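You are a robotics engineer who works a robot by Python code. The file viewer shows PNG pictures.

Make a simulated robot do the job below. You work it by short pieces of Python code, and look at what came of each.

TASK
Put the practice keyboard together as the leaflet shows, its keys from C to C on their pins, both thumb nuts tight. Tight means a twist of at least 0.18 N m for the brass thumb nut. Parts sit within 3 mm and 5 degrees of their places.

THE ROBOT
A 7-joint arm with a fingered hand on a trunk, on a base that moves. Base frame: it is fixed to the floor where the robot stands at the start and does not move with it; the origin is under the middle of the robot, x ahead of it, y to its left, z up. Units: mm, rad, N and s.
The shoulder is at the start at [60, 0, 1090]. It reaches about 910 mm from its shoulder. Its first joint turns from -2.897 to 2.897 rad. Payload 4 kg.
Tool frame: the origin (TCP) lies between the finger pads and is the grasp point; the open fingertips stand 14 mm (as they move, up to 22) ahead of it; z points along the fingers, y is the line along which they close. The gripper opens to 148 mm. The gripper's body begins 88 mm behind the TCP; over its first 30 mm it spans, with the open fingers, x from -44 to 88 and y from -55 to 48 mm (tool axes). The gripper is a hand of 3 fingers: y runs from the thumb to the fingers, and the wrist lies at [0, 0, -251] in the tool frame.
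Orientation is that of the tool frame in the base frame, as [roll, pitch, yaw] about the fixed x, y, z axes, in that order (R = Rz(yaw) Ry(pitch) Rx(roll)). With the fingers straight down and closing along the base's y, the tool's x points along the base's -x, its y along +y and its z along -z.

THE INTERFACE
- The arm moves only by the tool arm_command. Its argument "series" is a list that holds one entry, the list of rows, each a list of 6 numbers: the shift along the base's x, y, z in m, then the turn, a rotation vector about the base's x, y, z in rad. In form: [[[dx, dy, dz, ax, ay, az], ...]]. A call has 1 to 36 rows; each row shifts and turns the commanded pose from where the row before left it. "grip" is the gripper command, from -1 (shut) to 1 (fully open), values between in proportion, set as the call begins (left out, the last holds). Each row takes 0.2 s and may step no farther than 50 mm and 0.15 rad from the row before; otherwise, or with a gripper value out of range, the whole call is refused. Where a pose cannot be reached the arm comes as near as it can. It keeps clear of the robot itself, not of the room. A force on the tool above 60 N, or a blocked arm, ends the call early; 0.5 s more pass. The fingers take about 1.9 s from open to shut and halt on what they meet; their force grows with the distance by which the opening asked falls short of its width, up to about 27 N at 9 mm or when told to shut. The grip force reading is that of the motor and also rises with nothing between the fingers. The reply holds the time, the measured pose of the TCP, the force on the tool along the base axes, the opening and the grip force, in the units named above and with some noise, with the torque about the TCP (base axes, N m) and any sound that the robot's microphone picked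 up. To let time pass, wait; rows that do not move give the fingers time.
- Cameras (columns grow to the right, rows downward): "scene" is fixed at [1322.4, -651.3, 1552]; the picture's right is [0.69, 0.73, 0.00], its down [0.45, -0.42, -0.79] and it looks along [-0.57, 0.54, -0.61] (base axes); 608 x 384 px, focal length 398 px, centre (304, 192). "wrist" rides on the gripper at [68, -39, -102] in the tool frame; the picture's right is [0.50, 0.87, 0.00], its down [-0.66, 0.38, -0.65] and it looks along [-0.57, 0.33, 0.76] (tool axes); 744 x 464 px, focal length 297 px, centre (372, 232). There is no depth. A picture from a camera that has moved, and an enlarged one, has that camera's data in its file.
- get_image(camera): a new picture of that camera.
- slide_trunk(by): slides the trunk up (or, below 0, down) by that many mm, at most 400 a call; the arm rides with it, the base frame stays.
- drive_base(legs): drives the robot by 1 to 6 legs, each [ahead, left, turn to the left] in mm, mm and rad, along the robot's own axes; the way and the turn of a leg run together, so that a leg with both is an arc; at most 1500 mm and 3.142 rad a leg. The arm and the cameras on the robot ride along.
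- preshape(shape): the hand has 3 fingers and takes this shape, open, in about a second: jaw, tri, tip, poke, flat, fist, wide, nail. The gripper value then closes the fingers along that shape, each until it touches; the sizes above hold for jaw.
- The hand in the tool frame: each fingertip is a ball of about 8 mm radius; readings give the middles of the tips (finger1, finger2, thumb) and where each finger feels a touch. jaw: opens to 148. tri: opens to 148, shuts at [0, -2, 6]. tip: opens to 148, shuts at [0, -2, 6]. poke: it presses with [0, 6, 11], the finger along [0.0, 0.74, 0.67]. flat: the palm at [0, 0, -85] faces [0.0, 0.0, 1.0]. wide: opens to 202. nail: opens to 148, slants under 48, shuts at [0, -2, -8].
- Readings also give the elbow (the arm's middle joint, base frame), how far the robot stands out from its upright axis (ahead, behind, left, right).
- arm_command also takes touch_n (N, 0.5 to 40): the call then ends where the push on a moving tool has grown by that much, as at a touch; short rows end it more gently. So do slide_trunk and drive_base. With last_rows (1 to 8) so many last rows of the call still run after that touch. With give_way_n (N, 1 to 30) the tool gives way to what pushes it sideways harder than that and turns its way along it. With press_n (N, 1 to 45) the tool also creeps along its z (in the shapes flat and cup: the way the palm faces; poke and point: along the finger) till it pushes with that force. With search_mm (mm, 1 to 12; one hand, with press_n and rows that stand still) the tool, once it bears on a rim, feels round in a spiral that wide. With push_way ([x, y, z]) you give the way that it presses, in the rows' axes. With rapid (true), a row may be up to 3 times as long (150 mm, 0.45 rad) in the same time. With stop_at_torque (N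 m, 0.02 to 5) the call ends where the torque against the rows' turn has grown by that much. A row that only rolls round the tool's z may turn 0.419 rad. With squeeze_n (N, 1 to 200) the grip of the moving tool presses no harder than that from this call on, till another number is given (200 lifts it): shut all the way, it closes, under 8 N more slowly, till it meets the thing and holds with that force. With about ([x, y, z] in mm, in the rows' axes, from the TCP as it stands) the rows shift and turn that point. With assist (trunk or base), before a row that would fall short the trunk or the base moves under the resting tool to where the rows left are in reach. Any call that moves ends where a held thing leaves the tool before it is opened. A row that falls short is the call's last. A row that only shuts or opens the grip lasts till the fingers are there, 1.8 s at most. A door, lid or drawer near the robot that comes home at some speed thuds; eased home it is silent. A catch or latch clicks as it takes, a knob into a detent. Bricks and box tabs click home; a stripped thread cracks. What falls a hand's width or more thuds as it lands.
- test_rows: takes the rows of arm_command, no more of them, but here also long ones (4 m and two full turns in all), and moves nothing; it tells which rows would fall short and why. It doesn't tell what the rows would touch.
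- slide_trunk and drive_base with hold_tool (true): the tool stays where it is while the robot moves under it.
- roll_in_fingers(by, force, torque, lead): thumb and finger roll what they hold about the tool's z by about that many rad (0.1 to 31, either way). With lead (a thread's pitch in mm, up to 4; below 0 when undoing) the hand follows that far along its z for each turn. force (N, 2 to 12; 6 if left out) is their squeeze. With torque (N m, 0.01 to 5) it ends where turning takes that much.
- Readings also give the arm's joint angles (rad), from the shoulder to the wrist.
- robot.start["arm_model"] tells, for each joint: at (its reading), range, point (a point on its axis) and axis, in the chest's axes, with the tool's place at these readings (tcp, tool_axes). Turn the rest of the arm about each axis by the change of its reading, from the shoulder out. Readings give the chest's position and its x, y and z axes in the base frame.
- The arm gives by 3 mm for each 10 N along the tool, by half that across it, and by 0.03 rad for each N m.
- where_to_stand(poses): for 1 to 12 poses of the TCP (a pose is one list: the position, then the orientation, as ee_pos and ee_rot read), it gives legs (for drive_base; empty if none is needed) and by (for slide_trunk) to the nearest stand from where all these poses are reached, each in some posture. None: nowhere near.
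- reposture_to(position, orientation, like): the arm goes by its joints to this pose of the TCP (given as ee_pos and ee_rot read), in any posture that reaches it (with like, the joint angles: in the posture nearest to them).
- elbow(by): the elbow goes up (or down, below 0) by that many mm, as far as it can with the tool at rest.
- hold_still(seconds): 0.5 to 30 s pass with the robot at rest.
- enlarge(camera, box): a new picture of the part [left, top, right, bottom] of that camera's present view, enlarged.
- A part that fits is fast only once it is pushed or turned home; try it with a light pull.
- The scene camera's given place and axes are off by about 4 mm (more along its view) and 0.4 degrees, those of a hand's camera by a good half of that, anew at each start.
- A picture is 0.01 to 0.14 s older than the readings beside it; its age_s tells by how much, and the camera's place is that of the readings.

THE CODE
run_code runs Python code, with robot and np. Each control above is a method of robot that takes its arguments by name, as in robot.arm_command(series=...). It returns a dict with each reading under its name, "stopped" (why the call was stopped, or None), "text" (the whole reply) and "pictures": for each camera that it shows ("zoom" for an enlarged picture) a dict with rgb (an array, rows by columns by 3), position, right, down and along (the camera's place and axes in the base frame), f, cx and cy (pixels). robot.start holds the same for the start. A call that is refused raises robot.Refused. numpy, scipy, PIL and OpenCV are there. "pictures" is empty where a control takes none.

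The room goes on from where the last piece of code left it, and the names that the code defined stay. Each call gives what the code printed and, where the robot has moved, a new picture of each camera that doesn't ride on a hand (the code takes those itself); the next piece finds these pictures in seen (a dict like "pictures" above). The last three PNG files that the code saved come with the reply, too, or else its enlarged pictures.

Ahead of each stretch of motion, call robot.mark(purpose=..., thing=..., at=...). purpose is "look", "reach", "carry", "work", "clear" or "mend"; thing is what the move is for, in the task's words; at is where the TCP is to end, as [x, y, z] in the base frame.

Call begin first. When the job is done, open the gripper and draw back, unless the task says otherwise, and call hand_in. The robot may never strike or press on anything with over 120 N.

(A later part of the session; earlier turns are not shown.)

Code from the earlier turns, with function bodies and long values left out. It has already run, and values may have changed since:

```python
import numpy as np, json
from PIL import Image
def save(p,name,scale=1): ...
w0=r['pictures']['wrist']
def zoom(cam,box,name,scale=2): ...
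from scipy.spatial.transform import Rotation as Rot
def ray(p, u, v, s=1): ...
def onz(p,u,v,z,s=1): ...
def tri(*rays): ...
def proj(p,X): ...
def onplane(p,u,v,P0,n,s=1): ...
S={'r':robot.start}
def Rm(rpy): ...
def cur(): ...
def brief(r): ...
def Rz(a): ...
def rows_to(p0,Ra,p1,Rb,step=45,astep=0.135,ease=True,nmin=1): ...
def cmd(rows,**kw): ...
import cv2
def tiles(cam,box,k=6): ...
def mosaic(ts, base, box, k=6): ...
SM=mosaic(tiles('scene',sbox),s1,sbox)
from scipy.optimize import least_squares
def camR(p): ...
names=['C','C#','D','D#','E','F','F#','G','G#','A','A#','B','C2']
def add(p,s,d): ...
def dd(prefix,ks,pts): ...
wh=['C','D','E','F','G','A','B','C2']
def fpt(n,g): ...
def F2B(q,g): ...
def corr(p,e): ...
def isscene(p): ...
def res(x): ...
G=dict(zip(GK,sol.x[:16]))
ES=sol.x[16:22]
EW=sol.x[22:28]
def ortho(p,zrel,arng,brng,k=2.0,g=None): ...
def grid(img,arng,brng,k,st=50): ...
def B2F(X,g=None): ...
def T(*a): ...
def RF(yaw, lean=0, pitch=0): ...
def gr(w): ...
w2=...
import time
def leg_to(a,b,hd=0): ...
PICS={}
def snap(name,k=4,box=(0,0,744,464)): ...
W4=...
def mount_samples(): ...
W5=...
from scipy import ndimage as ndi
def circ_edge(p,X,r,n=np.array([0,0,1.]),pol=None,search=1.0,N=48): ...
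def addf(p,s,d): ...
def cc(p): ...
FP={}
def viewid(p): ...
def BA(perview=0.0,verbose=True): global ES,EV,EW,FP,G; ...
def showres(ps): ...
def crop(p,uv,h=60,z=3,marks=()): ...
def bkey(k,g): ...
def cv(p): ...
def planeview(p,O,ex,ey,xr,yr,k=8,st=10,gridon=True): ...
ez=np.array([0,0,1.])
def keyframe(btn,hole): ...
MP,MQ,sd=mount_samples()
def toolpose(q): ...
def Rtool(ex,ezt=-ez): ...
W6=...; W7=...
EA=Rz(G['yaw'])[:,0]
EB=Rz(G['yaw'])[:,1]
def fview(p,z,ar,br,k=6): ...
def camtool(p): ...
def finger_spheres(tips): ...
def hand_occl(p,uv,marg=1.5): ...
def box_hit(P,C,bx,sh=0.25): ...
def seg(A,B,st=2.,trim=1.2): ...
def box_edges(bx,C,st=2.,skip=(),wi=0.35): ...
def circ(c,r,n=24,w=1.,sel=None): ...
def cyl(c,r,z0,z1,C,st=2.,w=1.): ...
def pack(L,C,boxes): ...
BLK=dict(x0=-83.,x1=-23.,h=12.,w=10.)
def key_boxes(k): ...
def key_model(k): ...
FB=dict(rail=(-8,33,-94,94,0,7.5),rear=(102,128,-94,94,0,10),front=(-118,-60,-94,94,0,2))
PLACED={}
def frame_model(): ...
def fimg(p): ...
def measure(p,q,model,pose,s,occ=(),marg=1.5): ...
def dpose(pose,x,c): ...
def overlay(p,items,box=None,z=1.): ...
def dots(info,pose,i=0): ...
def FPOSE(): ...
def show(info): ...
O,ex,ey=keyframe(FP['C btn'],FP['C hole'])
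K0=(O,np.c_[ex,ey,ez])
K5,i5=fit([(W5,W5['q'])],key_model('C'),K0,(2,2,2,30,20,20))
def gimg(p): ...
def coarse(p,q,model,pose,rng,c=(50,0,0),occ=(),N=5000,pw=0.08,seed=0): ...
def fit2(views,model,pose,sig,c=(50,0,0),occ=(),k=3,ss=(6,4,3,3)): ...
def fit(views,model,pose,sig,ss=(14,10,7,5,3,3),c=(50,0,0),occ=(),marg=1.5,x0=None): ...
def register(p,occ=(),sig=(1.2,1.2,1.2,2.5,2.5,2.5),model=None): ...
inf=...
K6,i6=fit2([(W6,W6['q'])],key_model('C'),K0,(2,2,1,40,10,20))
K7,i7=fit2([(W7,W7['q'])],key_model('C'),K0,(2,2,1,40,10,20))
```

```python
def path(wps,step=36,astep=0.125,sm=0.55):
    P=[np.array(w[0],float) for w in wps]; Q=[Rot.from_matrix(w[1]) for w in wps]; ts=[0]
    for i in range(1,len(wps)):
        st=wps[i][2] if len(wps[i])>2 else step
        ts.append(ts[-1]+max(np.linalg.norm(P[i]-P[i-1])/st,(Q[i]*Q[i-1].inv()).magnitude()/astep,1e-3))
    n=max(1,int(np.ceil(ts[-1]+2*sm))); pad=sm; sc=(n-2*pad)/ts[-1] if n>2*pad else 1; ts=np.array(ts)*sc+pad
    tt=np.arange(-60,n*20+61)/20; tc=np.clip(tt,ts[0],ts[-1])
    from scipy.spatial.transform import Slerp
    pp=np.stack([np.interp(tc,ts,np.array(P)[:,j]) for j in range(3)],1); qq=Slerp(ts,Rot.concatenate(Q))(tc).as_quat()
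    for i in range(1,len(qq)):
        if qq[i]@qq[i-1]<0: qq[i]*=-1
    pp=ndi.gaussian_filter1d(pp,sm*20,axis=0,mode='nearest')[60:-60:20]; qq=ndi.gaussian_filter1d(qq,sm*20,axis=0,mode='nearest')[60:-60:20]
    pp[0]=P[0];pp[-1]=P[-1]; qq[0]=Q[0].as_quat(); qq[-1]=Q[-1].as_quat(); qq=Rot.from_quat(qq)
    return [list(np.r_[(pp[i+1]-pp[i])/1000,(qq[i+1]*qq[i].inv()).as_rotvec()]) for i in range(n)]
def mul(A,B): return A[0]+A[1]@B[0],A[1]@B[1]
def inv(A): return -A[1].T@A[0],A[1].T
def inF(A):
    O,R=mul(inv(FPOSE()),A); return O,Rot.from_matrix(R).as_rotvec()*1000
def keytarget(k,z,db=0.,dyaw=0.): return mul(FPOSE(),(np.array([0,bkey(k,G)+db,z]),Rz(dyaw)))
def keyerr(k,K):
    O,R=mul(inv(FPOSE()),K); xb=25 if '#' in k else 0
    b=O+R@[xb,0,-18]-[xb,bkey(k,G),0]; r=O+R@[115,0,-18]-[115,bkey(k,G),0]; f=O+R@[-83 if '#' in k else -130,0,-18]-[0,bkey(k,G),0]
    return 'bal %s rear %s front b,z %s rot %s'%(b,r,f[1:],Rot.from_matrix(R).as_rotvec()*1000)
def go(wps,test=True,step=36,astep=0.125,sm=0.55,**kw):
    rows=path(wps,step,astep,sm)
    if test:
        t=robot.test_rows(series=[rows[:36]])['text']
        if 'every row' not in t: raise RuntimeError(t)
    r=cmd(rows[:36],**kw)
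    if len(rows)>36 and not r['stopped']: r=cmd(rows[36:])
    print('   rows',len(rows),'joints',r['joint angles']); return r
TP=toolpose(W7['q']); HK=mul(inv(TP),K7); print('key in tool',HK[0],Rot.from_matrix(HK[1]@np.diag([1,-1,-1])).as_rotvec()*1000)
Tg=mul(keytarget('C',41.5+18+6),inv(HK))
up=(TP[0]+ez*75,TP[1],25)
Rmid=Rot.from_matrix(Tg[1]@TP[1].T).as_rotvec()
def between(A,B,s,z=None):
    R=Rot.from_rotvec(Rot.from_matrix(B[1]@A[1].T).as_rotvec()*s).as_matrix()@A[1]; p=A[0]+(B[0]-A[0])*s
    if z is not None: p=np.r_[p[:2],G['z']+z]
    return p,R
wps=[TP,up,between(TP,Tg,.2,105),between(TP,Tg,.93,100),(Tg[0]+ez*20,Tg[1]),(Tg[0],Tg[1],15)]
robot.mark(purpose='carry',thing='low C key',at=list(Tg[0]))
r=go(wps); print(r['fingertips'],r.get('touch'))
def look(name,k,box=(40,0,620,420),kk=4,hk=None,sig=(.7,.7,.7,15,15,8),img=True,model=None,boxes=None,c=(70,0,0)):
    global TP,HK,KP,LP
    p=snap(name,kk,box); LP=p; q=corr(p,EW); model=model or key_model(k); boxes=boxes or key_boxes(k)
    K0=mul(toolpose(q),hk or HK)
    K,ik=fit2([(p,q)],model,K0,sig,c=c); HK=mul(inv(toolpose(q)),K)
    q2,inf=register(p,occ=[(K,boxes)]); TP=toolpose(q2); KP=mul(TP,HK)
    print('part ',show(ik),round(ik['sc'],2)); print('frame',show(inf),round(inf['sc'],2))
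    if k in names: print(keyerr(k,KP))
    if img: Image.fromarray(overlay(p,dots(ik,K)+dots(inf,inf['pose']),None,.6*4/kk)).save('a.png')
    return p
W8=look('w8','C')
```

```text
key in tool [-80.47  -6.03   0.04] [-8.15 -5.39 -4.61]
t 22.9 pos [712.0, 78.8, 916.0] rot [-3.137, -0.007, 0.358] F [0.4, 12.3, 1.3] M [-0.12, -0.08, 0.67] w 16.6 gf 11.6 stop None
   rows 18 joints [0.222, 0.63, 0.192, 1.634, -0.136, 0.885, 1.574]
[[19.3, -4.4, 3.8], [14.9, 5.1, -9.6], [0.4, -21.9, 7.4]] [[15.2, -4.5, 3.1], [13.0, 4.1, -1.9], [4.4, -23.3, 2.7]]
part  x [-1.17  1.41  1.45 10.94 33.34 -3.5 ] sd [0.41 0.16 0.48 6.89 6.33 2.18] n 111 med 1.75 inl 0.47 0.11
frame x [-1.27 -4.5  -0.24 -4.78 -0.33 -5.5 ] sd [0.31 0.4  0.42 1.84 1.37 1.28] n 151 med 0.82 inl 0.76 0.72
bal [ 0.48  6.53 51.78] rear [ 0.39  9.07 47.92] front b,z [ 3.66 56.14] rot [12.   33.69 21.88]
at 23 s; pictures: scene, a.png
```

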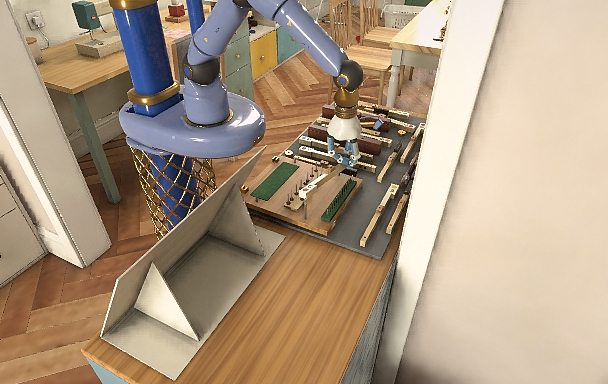

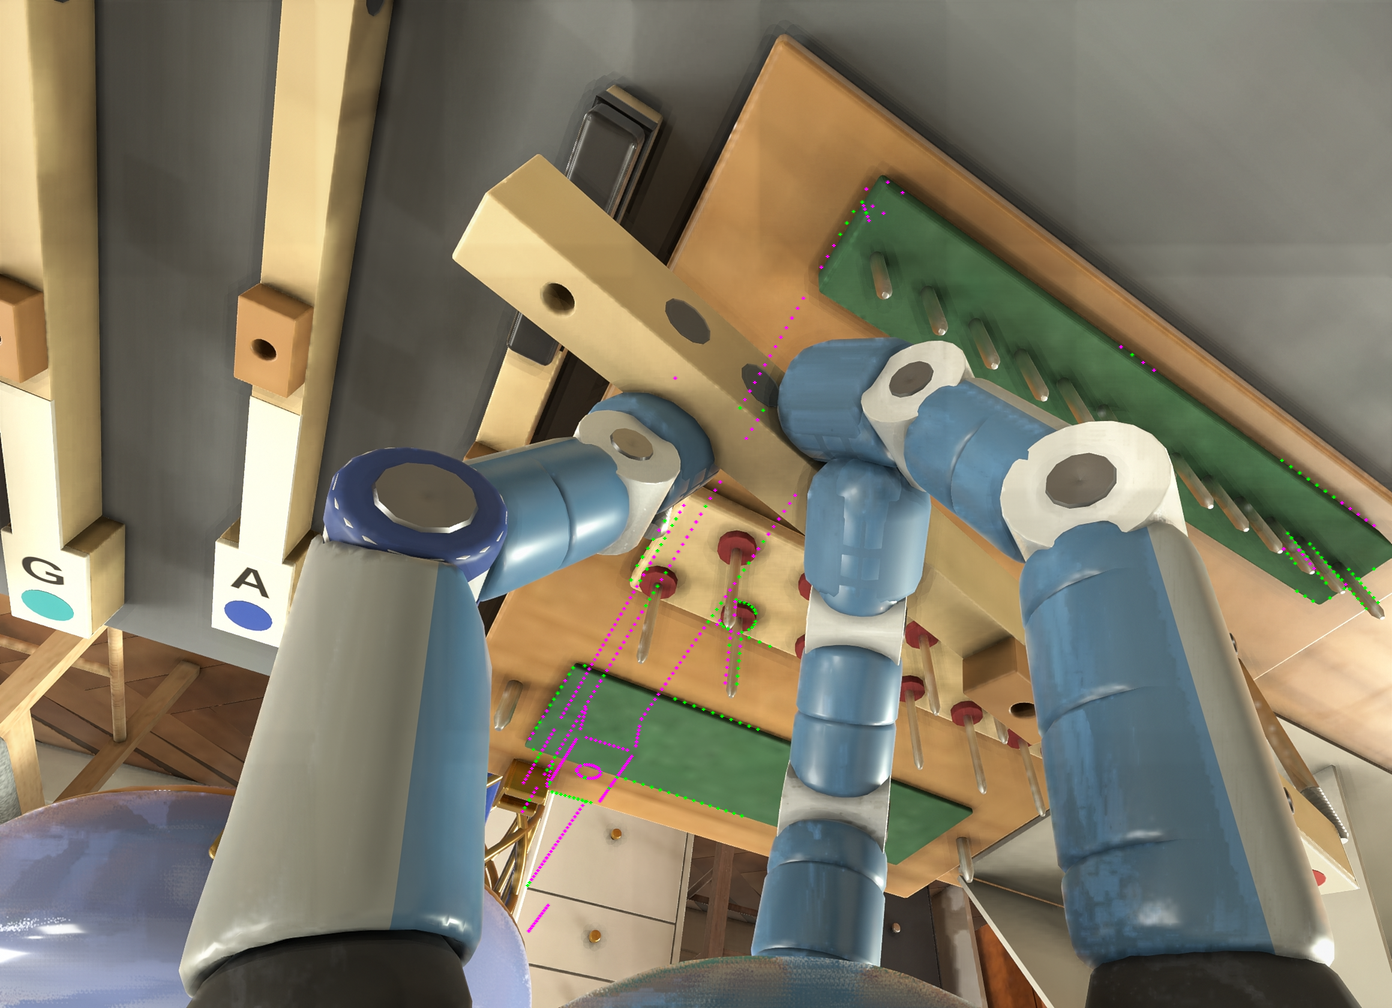

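```python
b=[250,130,400,225]
s2=robot.get_image(camera='scene')['pictures']['scene']; S2=mosaic(tiles('scene',b),s2,b); save(S2,'a.png',1.8)
W8f=snap('w8f',3); save(W8f,'b.png',.8)
print(S['r']['text'])
```

```text
t: 22.9
ee_pos: [712.0, 78.8, 916.0]
ee_rot: [-3.137, -0.007, 0.358]
wrist_force: [0.4, 12.3, 1.3]
moment: [-0.12, -0.08, 0.67]
width: 16.6
gripper_force: 11.6
shape: jaw
fingertips: [[19.3, -4.4, 3.8], [14.9, 5.1, -9.6], [0.4, -21.9, 7.4]]
touch: [[15.2, -4.5, 3.1], [13.0, 4.1, -1.9], [4.4, -23.3, 2.7]]
joint angles: [0.222, 0.63, 0.192, 1.634, -0.136, 0.885, 1.574]
elbow: [450.8, -17.1, 1343.7]
joints allow a turn about the tool's z of: [2.269, -5.236]
trunk travel left (down, up): [-525.0, 65.0]
robot x, y, heading: [171.0, -78.2, 0.344]
stands out: [653.0, 321.0, 336.0, 321.0]
chest position: [169.7, -73.7, 1090.8]
chest axes: [[0.9416, 0.3369, -0.0006], [-0.3369, 0.9416, -0.0011], [0.0002, 0.0013, 1.0]]
at 23 s; pictures: a.png, b.png
```

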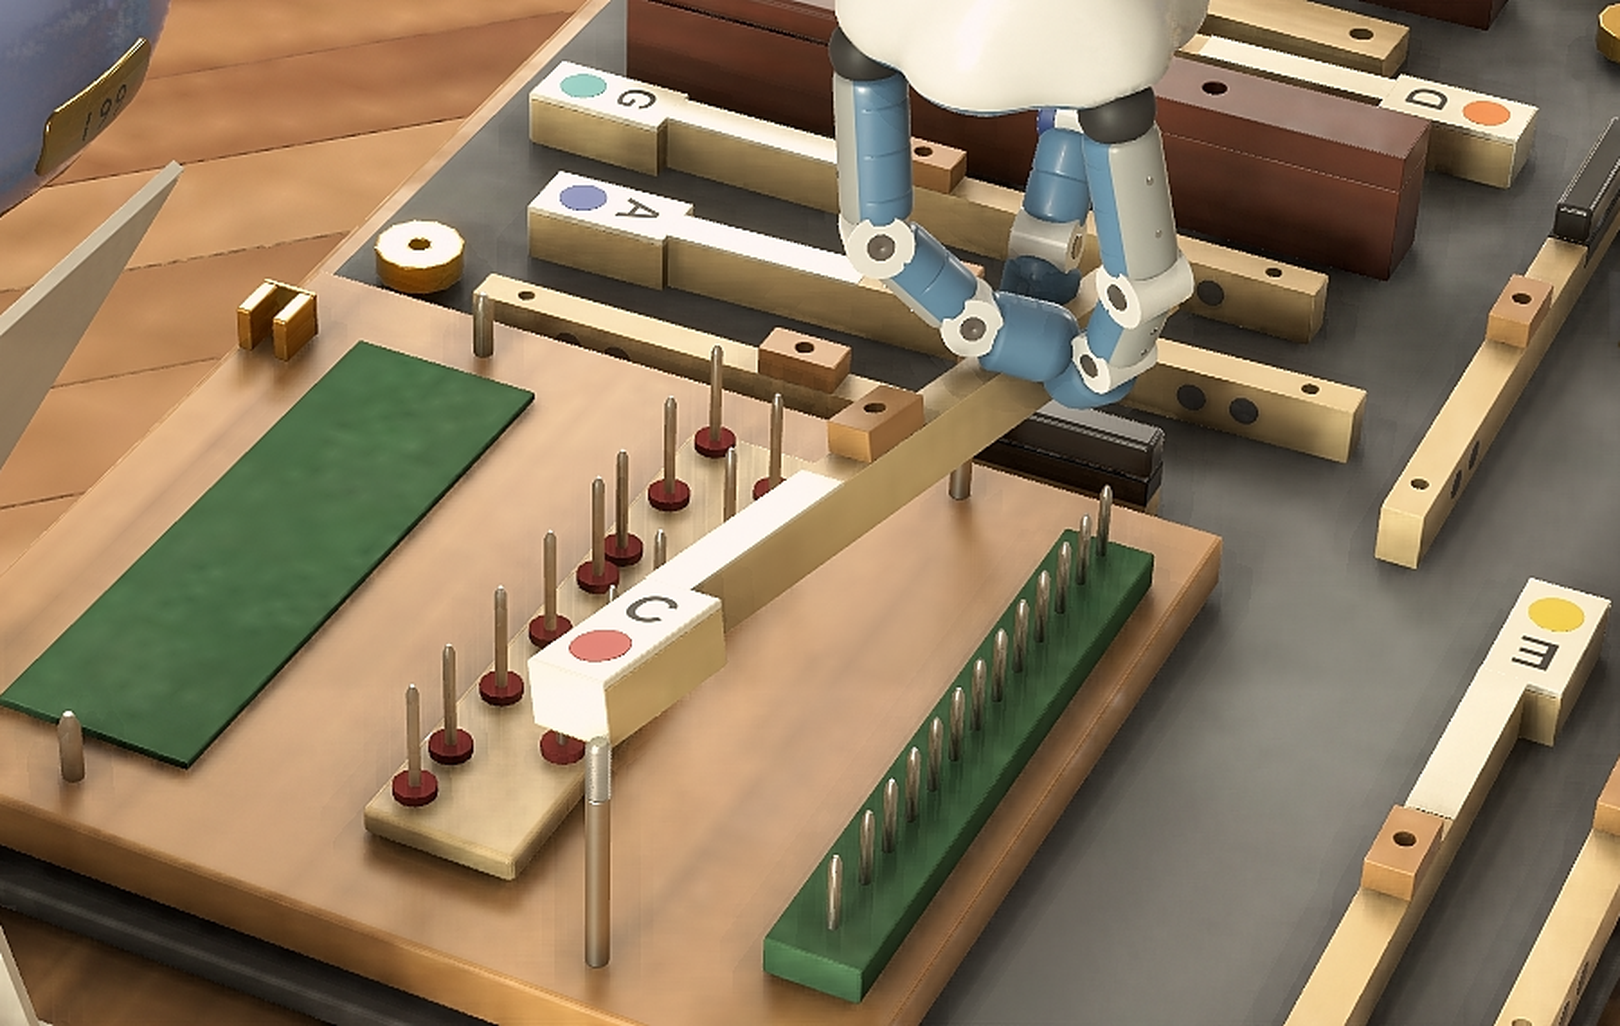

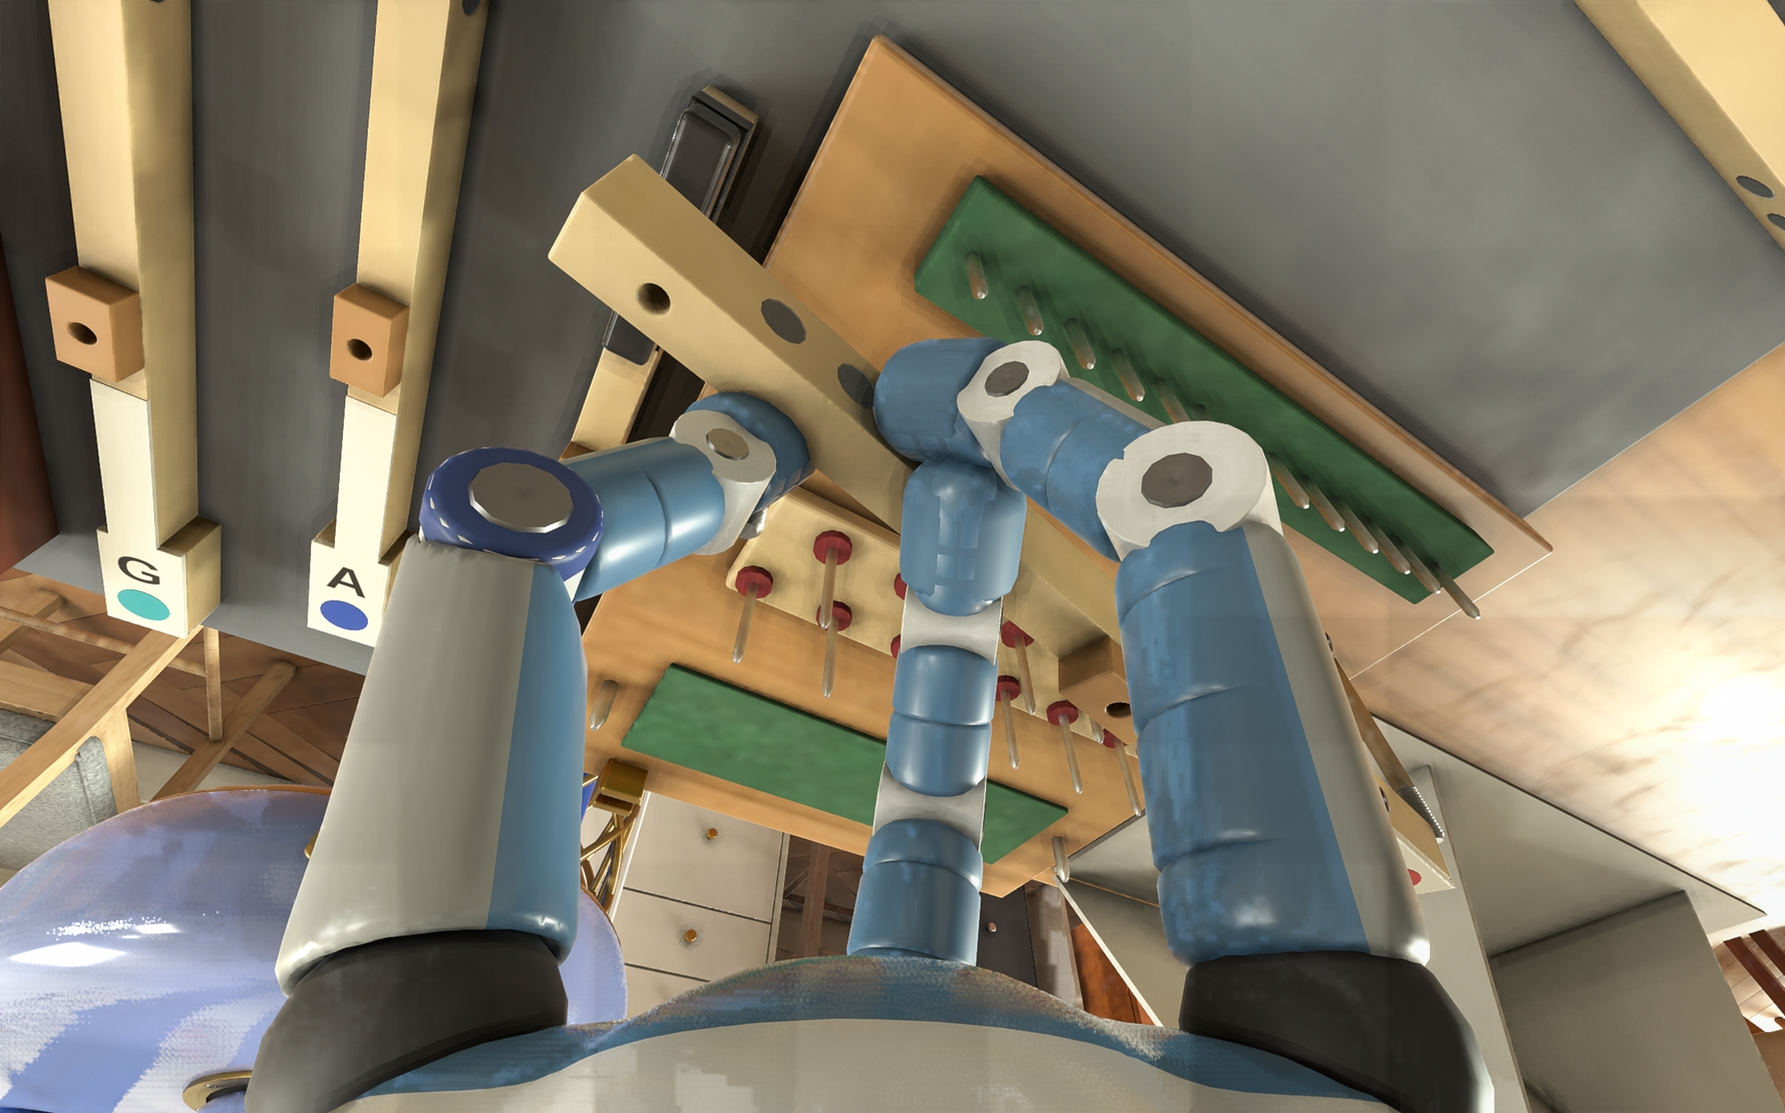

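```python
def pnp(clicks,pose0,sig=(50,50,50,500,500,500)):
    def r_(x):
        O,R=dpose(pose0,x,(50,0,0)); return np.r_[np.concatenate([proj(q,O+R@np.array(P,float))[0]-np.array(uv) for q,P,uv in clicks]),x/np.array(sig)]
    s=least_squares(r_,np.zeros(6)); return dpose(pose0,s.x,(50,0,0)),s.fun
qs=corr(S2,ES); qs,infs=(lambda t:t)( (qs,None) )
(O2,R2),infs=fit([(S2,qs)],frame_model(),FPOSE(),(3,3,.3,1,1,5),ss=(8,6,4,3),c=(0,0,0)); print('frame in scene now',show(infs))
(O2,R2),infs=fit([(SM,corr(SM,ES))],frame_model(),FPOSE(),(3,3,.3,1,1,5),ss=(8,6,4,3),c=(0,0,0)); print('frame in scene start',show(infs))
q8,inf=register(W8f,sig=(2.5,2.5,2.5,4,4,4)); print(show(inf))
Kg=mul(FPOSE(),(np.array([60,10,75.]),Rz(80)))
Kp,f=pnp([(qs,(0,0,9),np.array((874,408))/1.8),(qs,(-117,-4.7,.5),np.array((600,646))/1.8),(q8,(115,0,0),np.array((653,298))/.8),(q8,(0,0,9),np.array((1118,709))/.8),(q8,(98,-6.55,-9),np.array((783,320))/.8)],Kg); print(f)
Kp,ik=fit([(W8f,q8),(S2,qs)],key_model('C'),Kp,(2,2,2,50,20,20),ss=(6,4,3,3)); print(show(ik))
KF=mul(inv(FPOSE()),Kp); print(KF[0],Rot.from_matrix(KF[1]).as_euler('xyz',degrees=True))
for x in(-130,-85,0,80,130): print(x,[KF[0]+KF[1]@[x,y,-18] for y in ((6.55,-15.95) if x<-80 else (6.55,-6.55))])
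TP=toolpose(q8); TF=mul(inv(FPOSE()),TP); print('tool',TF[0],Rot.from_matrix(TF[1]).as_euler('xyz',degrees=True))
for t in S['r']['fingertips']: X=TF[0]+TF[1]@t; print('tip',X,'in key',KF[1].T@(X-KF[0]))
for s in (1,-1): print('stud top in key',KF[1].T@(np.array([65,s*G['bs'],67])-KF[0]),KF[1].T@(np.array([65,s*G['bs'],55])-KF[0]))
print('F',Rz(G['yaw']).T@S['r']['wrist_force'],'M',Rz(G['yaw']).T@S['r']['moment'])
Image.fromarray(overlay(W8f,dots(ik,Kp,0)+dots(inf,inf['pose']),None,.7)).save('a.png')
Image.fromarray(overlay(S2,dots(ik,Kp,1),None,1.6)).save('b.png')
```

```text
frame in scene now x [ -0.45  -3.27   0.     0.19  -0.16 -13.06] sd [0.15 0.33 0.26 0.85 0.85 0.89] n 962 med 0.37 inl 0.87
frame in scene start x [ 0.32 -0.29  0.05  0.16 -0.17  0.15] sd [0.15 0.32 0.26 0.84 0.84 0.85] n 1052 med 0.34 inl 0.93
x [-0.54 -5.58  0.02 -2.45  0.16 -9.65] sd [0.29 0.44 0.44 2.14 1.4  1.31] n 266 med 0.47 inl 0.92
[ 3.61 -2.34  0.83  0.93  0.64 -0.55 -1.67 -0.35  0.65  1.62  0.36 -0.26 -0.1  -0.19  0.05 -0.1 ]
x [ -0.18   1.69  -2.47 -65.58  15.88  10.58] sd [0.05 0.12 0.17 5.37 1.39 1.15] n 639 med 0.40 inl 0.82
[72.3  25.83 69.24] [-9.12  2.38 77.67]
-130 [array([  40.87, -101.06,   55.85]), array([  62.6 , -105.65,   59.41])]
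-85 [array([ 50.47, -57.13,  53.98]), array([ 72.2 , -61.73,  57.54])]
0 [array([68.6 , 25.84, 50.44]), array([81.25, 23.16, 52.52])]
80 [array([ 85.66, 103.92,  47.11]), array([ 98.32, 101.25,  49.19])]
130 [array([ 96.33, 152.73,  45.04]), array([108.98, 150.05,  47.11])]
tool [82.3  87.84 66.17] [-179.58   -0.32    1.43]
tip [101.5   92.75  62.51] in key [ 71.83 -13.47  -5.95]
tip [97.27 83.05 75.81] in key [ 60.9  -13.47   7.07]
tip [ 82.19 109.8   58.93] in key [84.51  9.23 -5.4 ]
stud top in key [79.17 24.29  4.97] [79.67 26.19 -6.87]
stud top in key [-132.52  -20.04  -11.07] [-132.02  -18.14  -22.91]
F [ 4.56 11.43  1.3 ] M [-0.14 -0.03  0.67]
at 23 s; pictures: a.png, b.png
```

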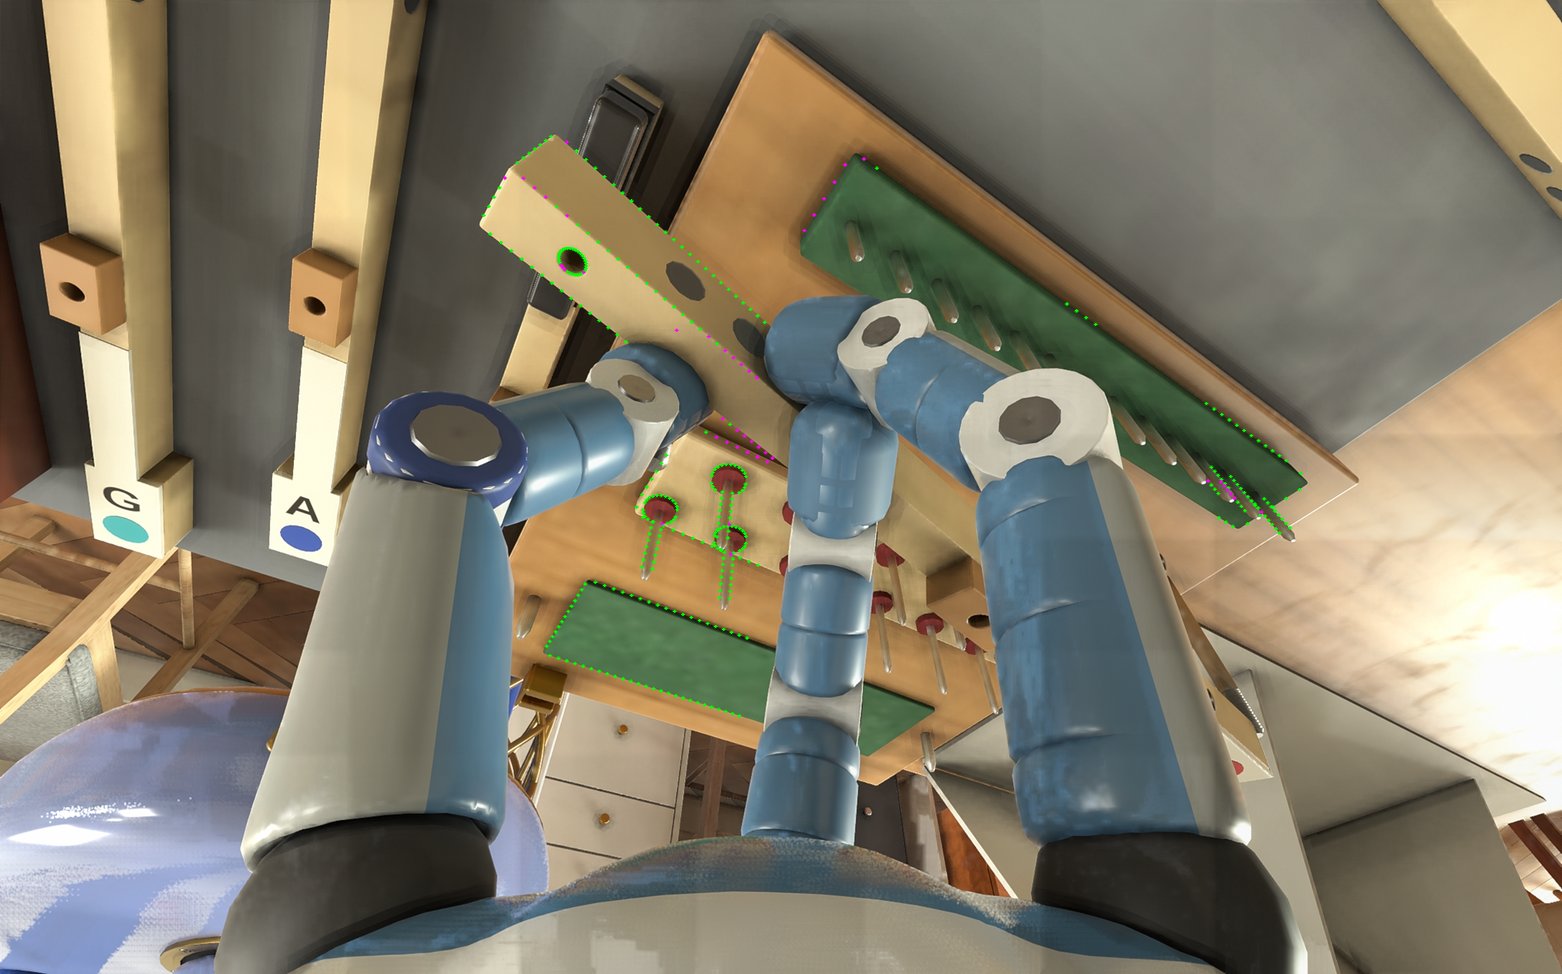

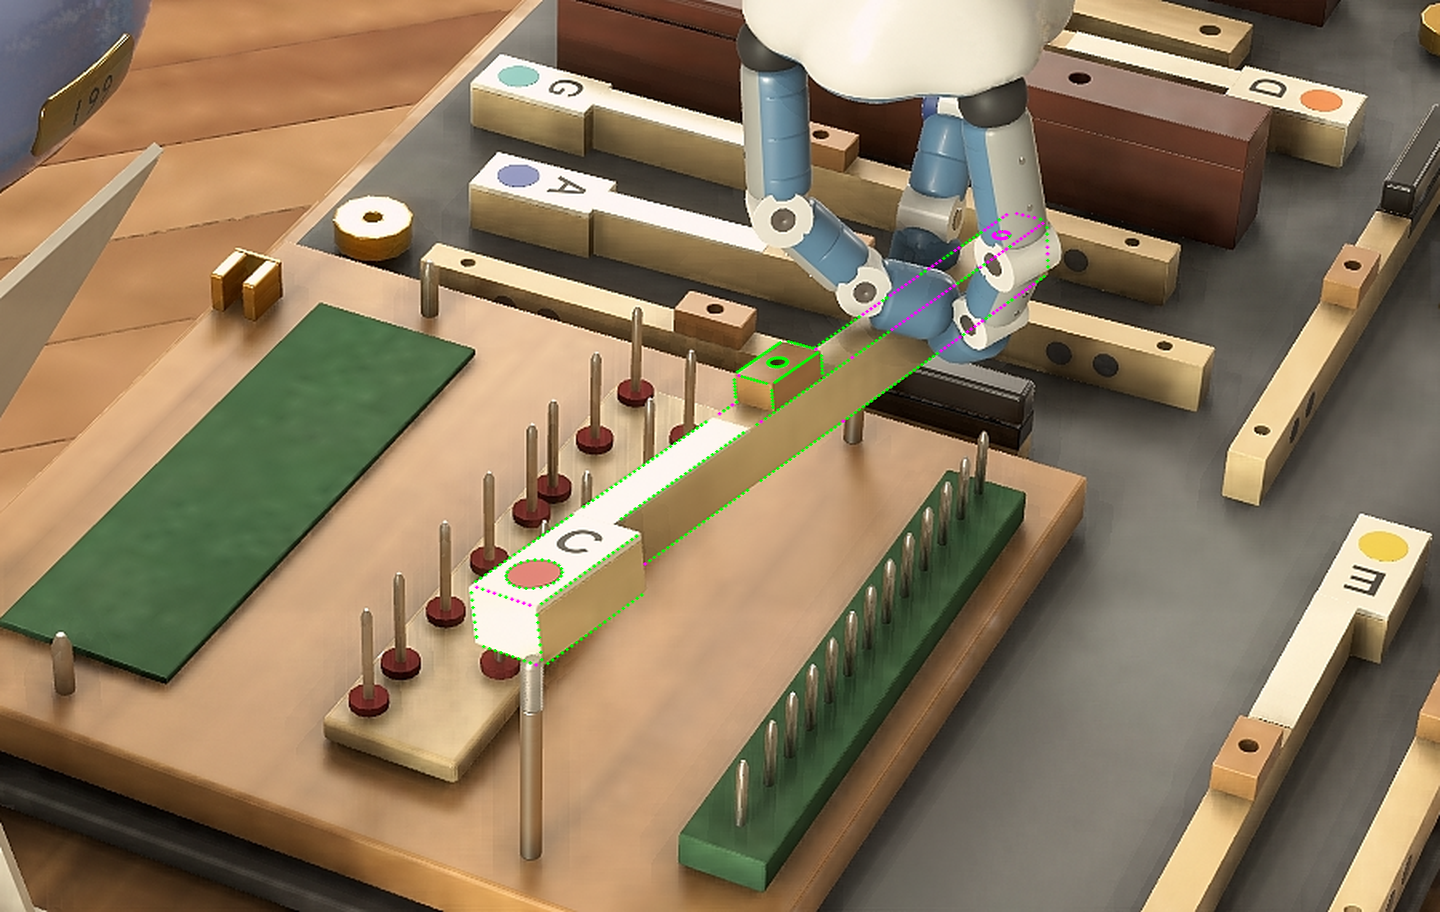

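```python
Tn=(TP[0]+EA*6+EB*5+ez*8,Rz(30)@TP[1])
robot.mark(purpose='mend',thing='low C key',at=list(Tn[0]))
r=go([TP,Tn],astep=.06); print(r['fingertips'],r.get('touch'),Rz(G['yaw']).T@r['wrist_force'])
def scenesnap(b=(250,130,400,225)):
    s=robot.get_image(camera='scene')['pictures']['scene']; return mosaic(tiles('scene',list(b)),s,list(b))
S3=scenesnap(); save(S3,'a.png',1.6)
W9=snap('w9',3); save(W9,'b.png',.7)
```

```text
t 25.3 pos [715.3, 79.7, 924.1] rot [-3.138, -0.003, 0.865] F [0.6, 1.0, 0.7] M [-0.04, 0.01, 0.13] w 15.6 gf 11.8 stop None
   rows 10 joints [0.312, 0.648, 0.332, 1.599, -0.239, 0.935, 1.15]
[[13.7, 0.9, 4.9], [7.6, 8.1, -3.6], [0.2, -19.7, 6.2]] [[9.7, 0.7, 3.9], [6.0, 4.8, 1.7], [3.7, -15.8, 6.4]] [0.9  0.74 0.7 ]
at 25 s; pictures: scene, a.png, b.png
```

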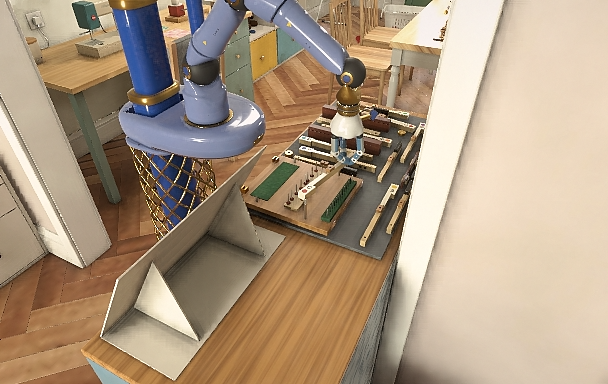

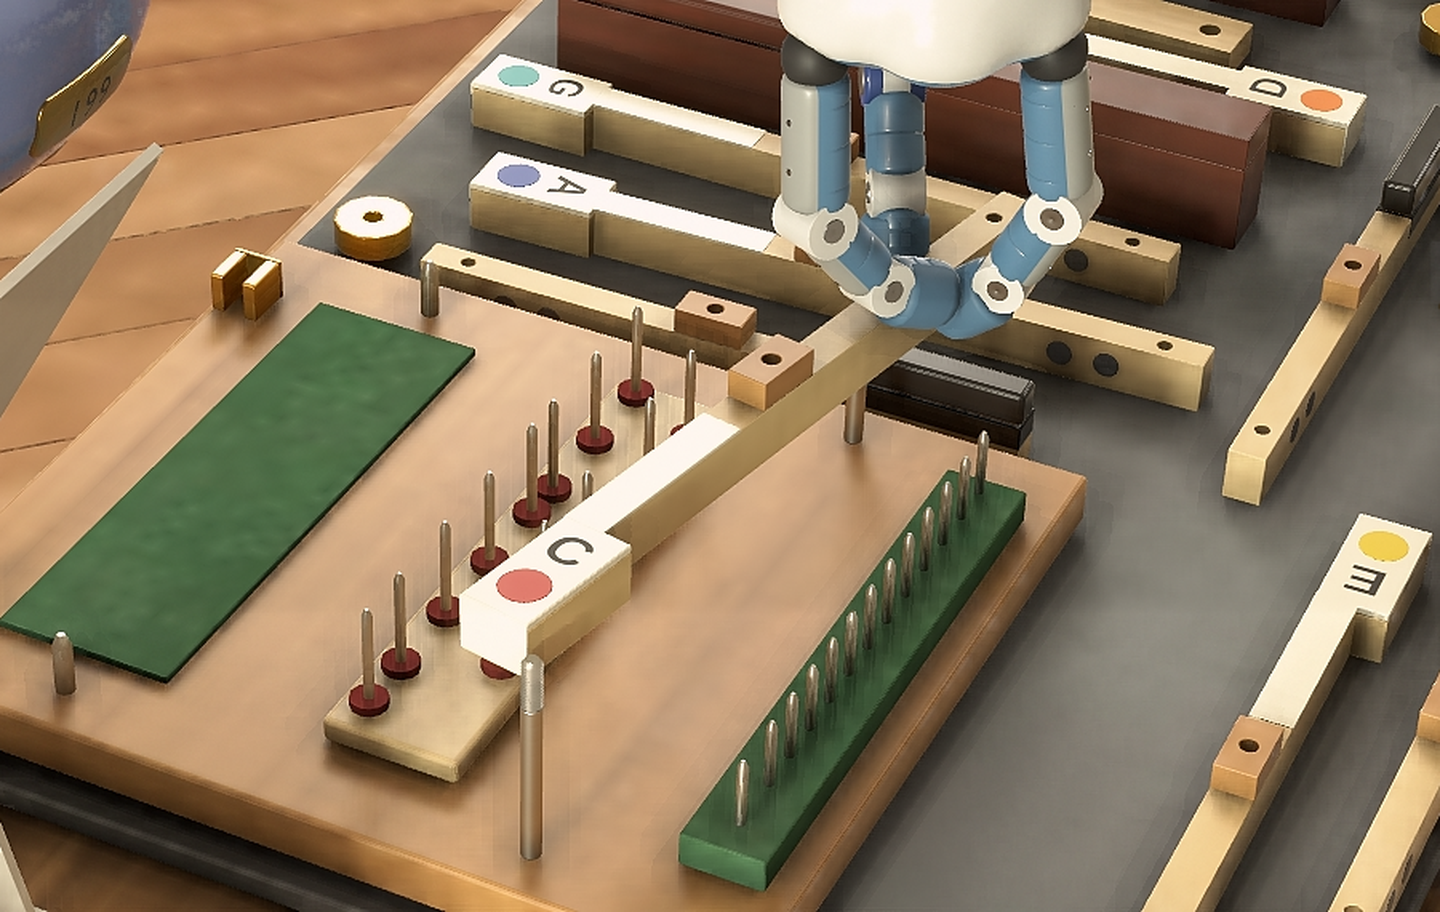

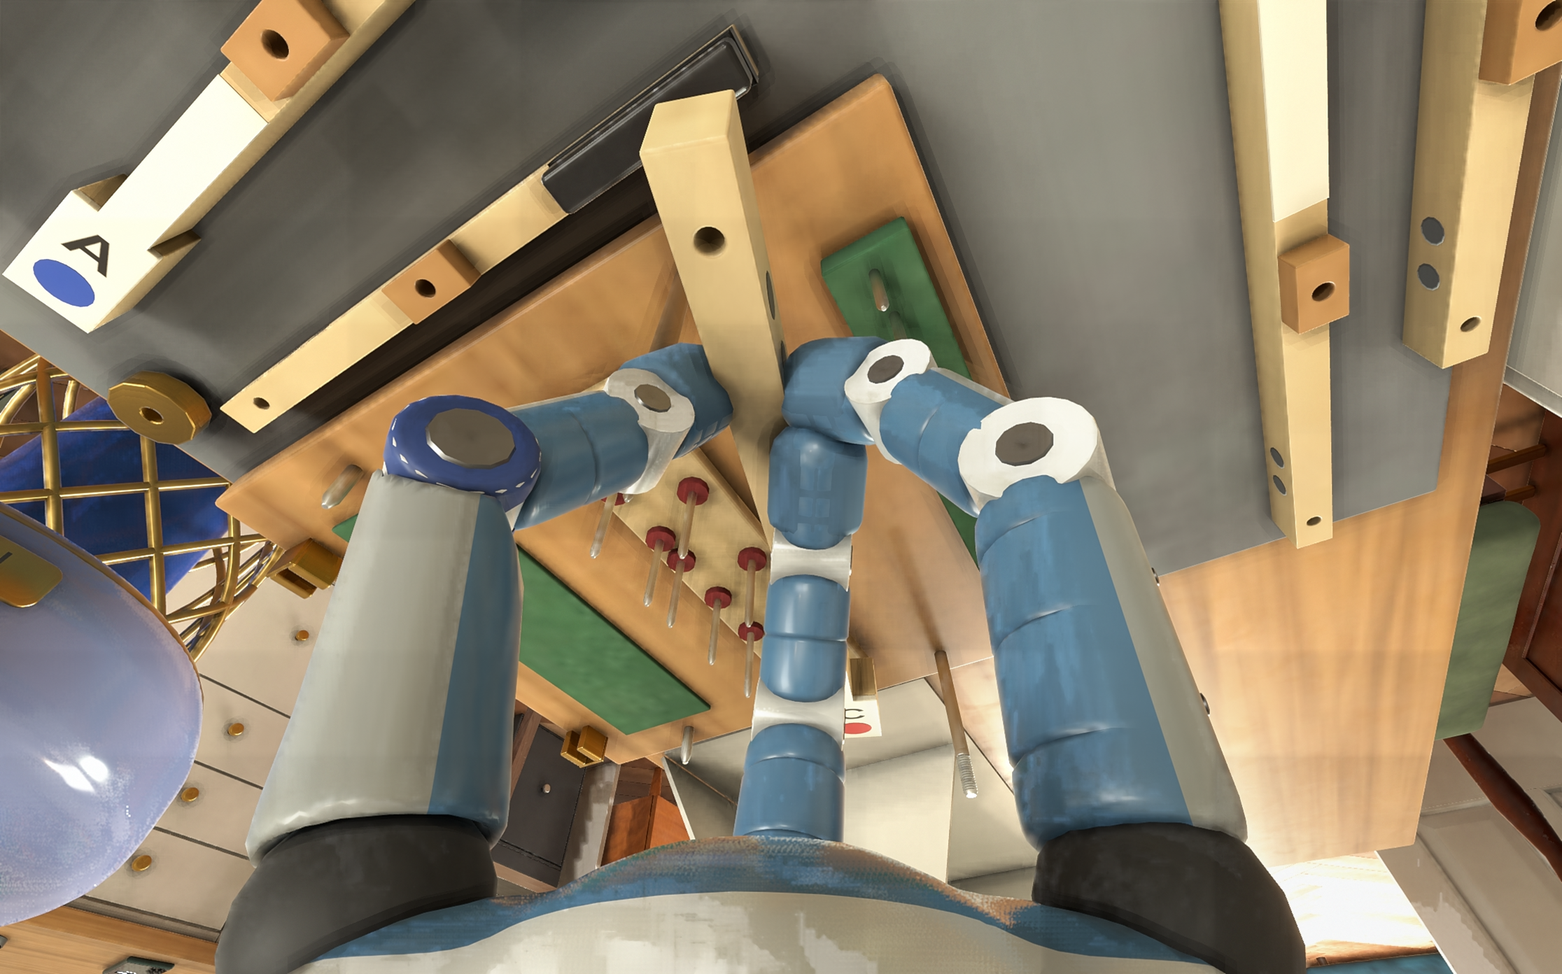

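```python
G0=dict(G)
def setframe(O,R):
    global EA,EB
    G['x'],G['y']=float(O[0]),float(O[1]); G['yaw']=float(np.degrees(np.arctan2(R[1,0],R[0,0]))); EA=Rz(G['yaw'])[:,0]; EB=Rz(G['yaw'])[:,1]
# tie the scene camera to the frame as it stood at the start
def movecam(q,A,B):
    D=B[1]@A[1].T; q2={k:v for k,v in q.items() if k[0]!='_'}; q2['position']=B[0]+D@(q['position']-A[0])
    for k in('right','down','along'): q2[k]=D@q[k]
    return q2
Fs0,infs=fit([(SM,corr(SM,ES))],frame_model(),FPOSE(),(3,3,.01,.01,.01,5),ss=(8,6,4,3),c=(0,0,0)); F00=FPOSE(); print(show(infs))
def scam(p): return movecam(corr(p,ES),Fs0,F00)
def frame_by_scene(p,occ=(),sig=(3,3,.01,.01,.01,20)):
    Fn,i=fit([(p,scam(p))],frame_model(),FPOSE(),sig,ss=(8,6,4,3),c=(0,0,0),occ=occ); print('frame by scene',show(i)); return Fn
setframe(*frame_by_scene(S3)); print(G)
qs=scam(S3); q9,inf=register(W9); print(show(inf))
Kp,f=pnp([(qs,(0,0,9),np.array((771,359))/1.6),(qs,(-117,-4.7,.5),np.array((524,585))/1.6),(qs,(115,0,0),np.array((993,217))/1.6),(q9,(115,0,0),np.array((709,240))/.7),(q9,(-117,-4.7,.5),np.array((858,728))/.7)],Kp); print(f)
Kp,ik=fit([(W9,q9),(S3,qs)],key_model('C'),Kp,(2,2,2,80,20,20),ss=(8,6,4,3,3)); print(show(ik))
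def report(Kp,q):
    global TP
    KF=mul(inv(FPOSE()),Kp); print(KF[0],Rot.from_matrix(KF[1]).as_euler('xyz',degrees=True))
    for x in(-130,-85,0,80,130): print(x,[KF[0]+KF[1]@[x,y,-18] for y in ((6.55,-15.95) if x<-80 else (6.55,-6.55))])
    TP=toolpose(q); TF=mul(inv(FPOSE()),TP); print('tool',TF[0],Rot.from_matrix(TF[1]).as_euler('xyz',degrees=True))
    for t in S['r']['fingertips']: X=TF[0]+TF[1]@t; print('tip',X,'in key',KF[1].T@(X-KF[0]))
    for t in S['r'].get('touch',[]):
        if t is not None and len(t)==3: X=TF[0]+TF[1]@t; print('touch in key',KF[1].T@(X-KF[0]))
    return KF
KF=report(Kp,q9)
for k in names: print(k,KF[1].T@(np.array([25 if '#' in k else 0,bkey(k,G),41.5])-KF[0]),end=';')
Image.fromarray(overlay(W9,dots(ik,Kp,0)+dots(inf,inf['pose']),(500,0,1700,1250),1)).save('a.png')
```

```text
x [ 0.29 -0.24  0.    0.   -0.    0.16] sd [0.06 0.11 0.01 0.01 0.01 0.84] n 1052 med 0.35 inl 0.93
frame by scene x [ -0.69  -2.91  -0.     0.    -0.   -13.73] sd [0.07 0.13 0.01 0.01 0.01 0.89] n 972 med 0.39 inl 0.85
{'x': 664.0017172593449, 'y': -31.88302024315893, 'z': 850.1404351719079, 'yaw': 19.084844228680954, 'pitch': 13.7083, 'aw': 3.0649195407875773e-18, 'ab': 25, 'ar': 115, 'hp': 10, 'ht': 41.5, 'hr': 32, 'as': 65, 'ad': -85, 'bs': 108.43918523725559, 'hs': 66.87868226703891, 'hd': 19.33936532625934}
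x [-0.9   0.49  0.87  0.71 -1.45 -0.46] sd [0.26 0.29 0.38 1.58 1.49 0.87] n 475 med 0.52 inl 0.78
[ -4.87   6.79 -31.89  25.76  18.1  -23.24  -2.32  -6.12   8.53   9.5   -0.06  -0.01   0.2    1.12  -0.48  -0.2 ]
x [-0.76 -0.17 -0.83 10.39  0.31 -4.67] sd [0.1  0.05 0.13 4.63 1.49 0.57] n 736 med 1.71 inl 0.46
[64.53 29.49 67.61] [ 24.39 -10.29  70.76]
-130 [array([ 10.53, -84.55,  30.92]), array([ 30.42, -89.74,  21.78])]
-85 [array([ 25.12, -42.75,  38.96]), array([ 45.02, -47.94,  29.82])]
0 [array([52.69, 36.21, 54.14]), array([64.27, 33.19, 48.82])]
80 [array([ 78.63, 110.53,  68.42]), array([ 90.22, 107.51,  63.1 ])]
130 [array([ 94.85, 156.97,  77.35]), array([106.43, 153.95,  72.03])]
tool [85.98 89.62 73.73] [-179.84   -0.13   30.51]
tip [98.24 95.81 68.85] in key [ 72.77 -14.01  -6.76]
tip [96.64 86.48 77.32] in key [ 65.09 -11.3    2.99]
tip [ 76.15 106.71  67.58] in key [ 75.5    7.52 -18.48]
touch in key [ 70.06 -10.9   -6.52]
touch in key [ 65.06 -10.28  -3.37]
touch in key [ 75.61   2.65 -16.53]
C [ 27.79  59.7  -61.73];C# [ 22.8   34.35 -49.25];D [  1.59  53.2  -53.57];D# [ -3.4   27.84 -41.08];E [-24.6  46.7 -45.4];F [-37.39  43.52 -41.41];F# [-41.76  18.32 -29.12];G [-62.34  37.33 -33.63];G# [-66.71  12.13 -21.34];A [-87.29  31.14 -25.85];A# [-91.65   5.94 -13.56];B [-112.24   24.95  -18.07];C2 [-129.39   20.69  -12.73];
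at 25 s; pictures: a.png
```

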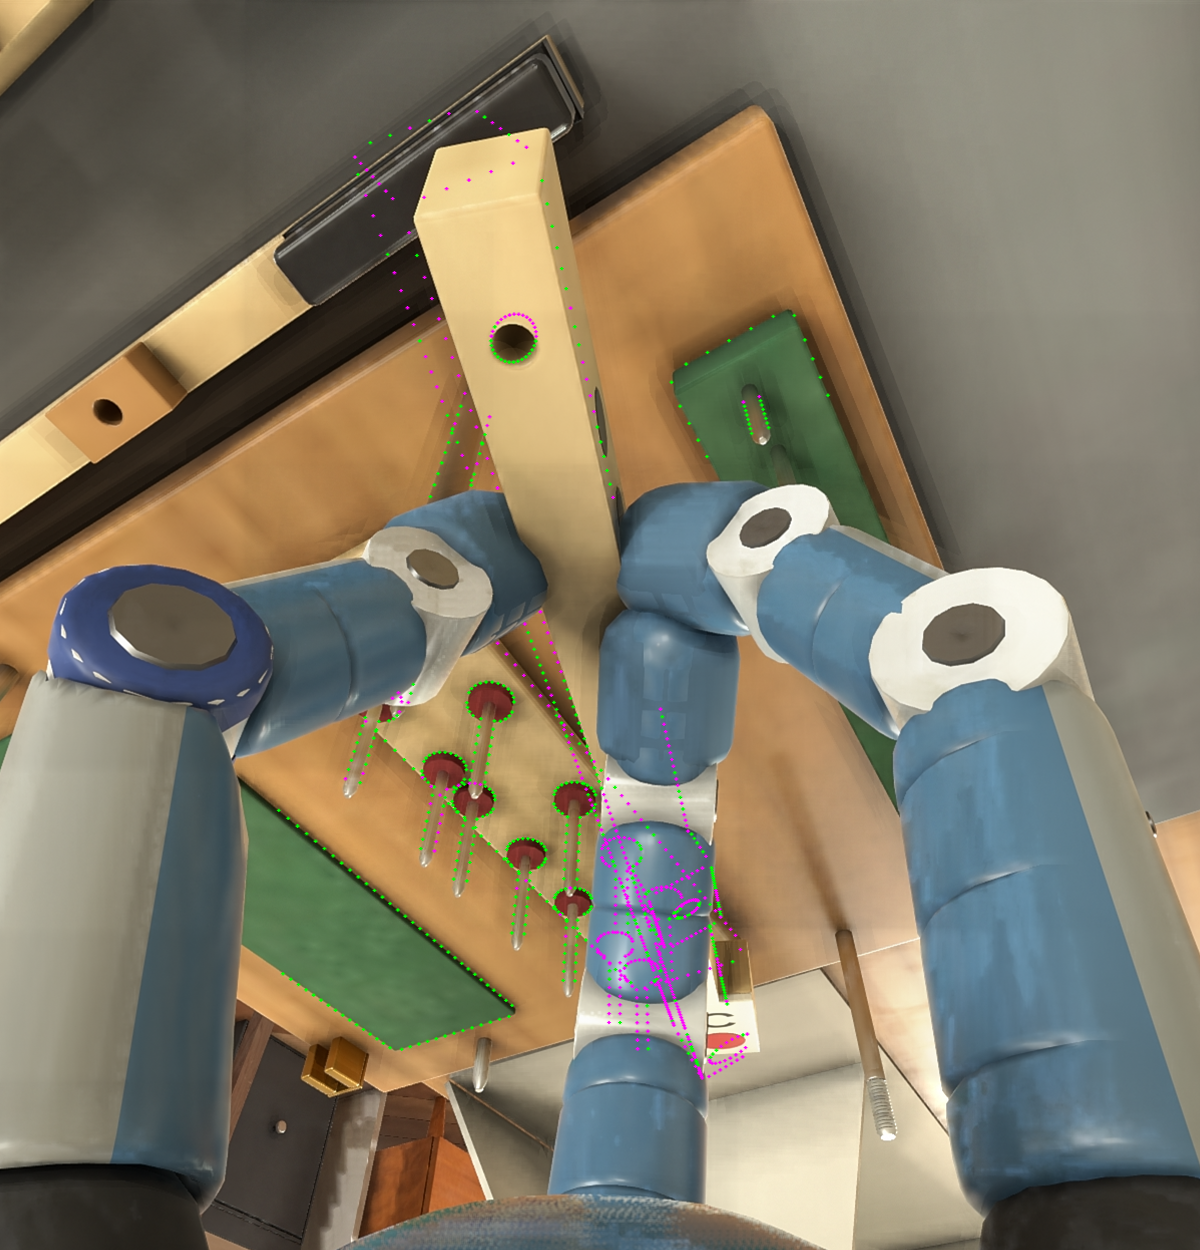

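```python
r=robot.hold_still(seconds=0.5); S['r']=r; brief(r); print(r['text'])
S3=scenesnap(); save(S3,'a.png',1.6)
W9=snap('w9',3); save(W9,'b.png',.7)
```

```text
t 25.9 pos [715.6, 79.4, 923.7] rot [-3.137, -0.005, 0.865] F [0.8, 0.8, -0.8] M [0.04, -0.04, 0.09] w 14.7 gf 12.5 stop None
t: 25.9
ee_pos: [715.6, 79.4, 923.7]
ee_rot: [-3.137, -0.005, 0.865]
wrist_force: [0.8, 0.8, -0.8]
mean force: [0.58, -0.27, -0.89]
moment: [0.04, -0.04, 0.09]
width: 14.7
gripper_force: 12.5
shape: jaw
fingertips: [[13.3, 2.2, 6.0], [4.0, 7.7, -2.0], [-0.3, -18.2, 5.7]]
touch: [[9.5, 0.8, 4.5], [3.4, 4.9, 3.7], [3.4, -13.5, 5.6]]
joint angles: [0.312, 0.648, 0.333, 1.599, -0.239, 0.934, 1.147]
elbow: [457.5, -35.6, 1340.4]
trunk travel left (down, up): [-525.0, 65.0]
robot x, y, heading: [171.0, -78.3, 0.344]
stands out: [627.0, 321.0, 334.0, 321.0]
chest position: [171.1, -74.3, 1091.6]
chest axes: [[0.9416, 0.3367, -0.0002], [-0.3367, 0.9416, 0.0], [0.0002, 0.0001, 1.0]]
at 26 s; pictures: scene, a.png, b.png
```

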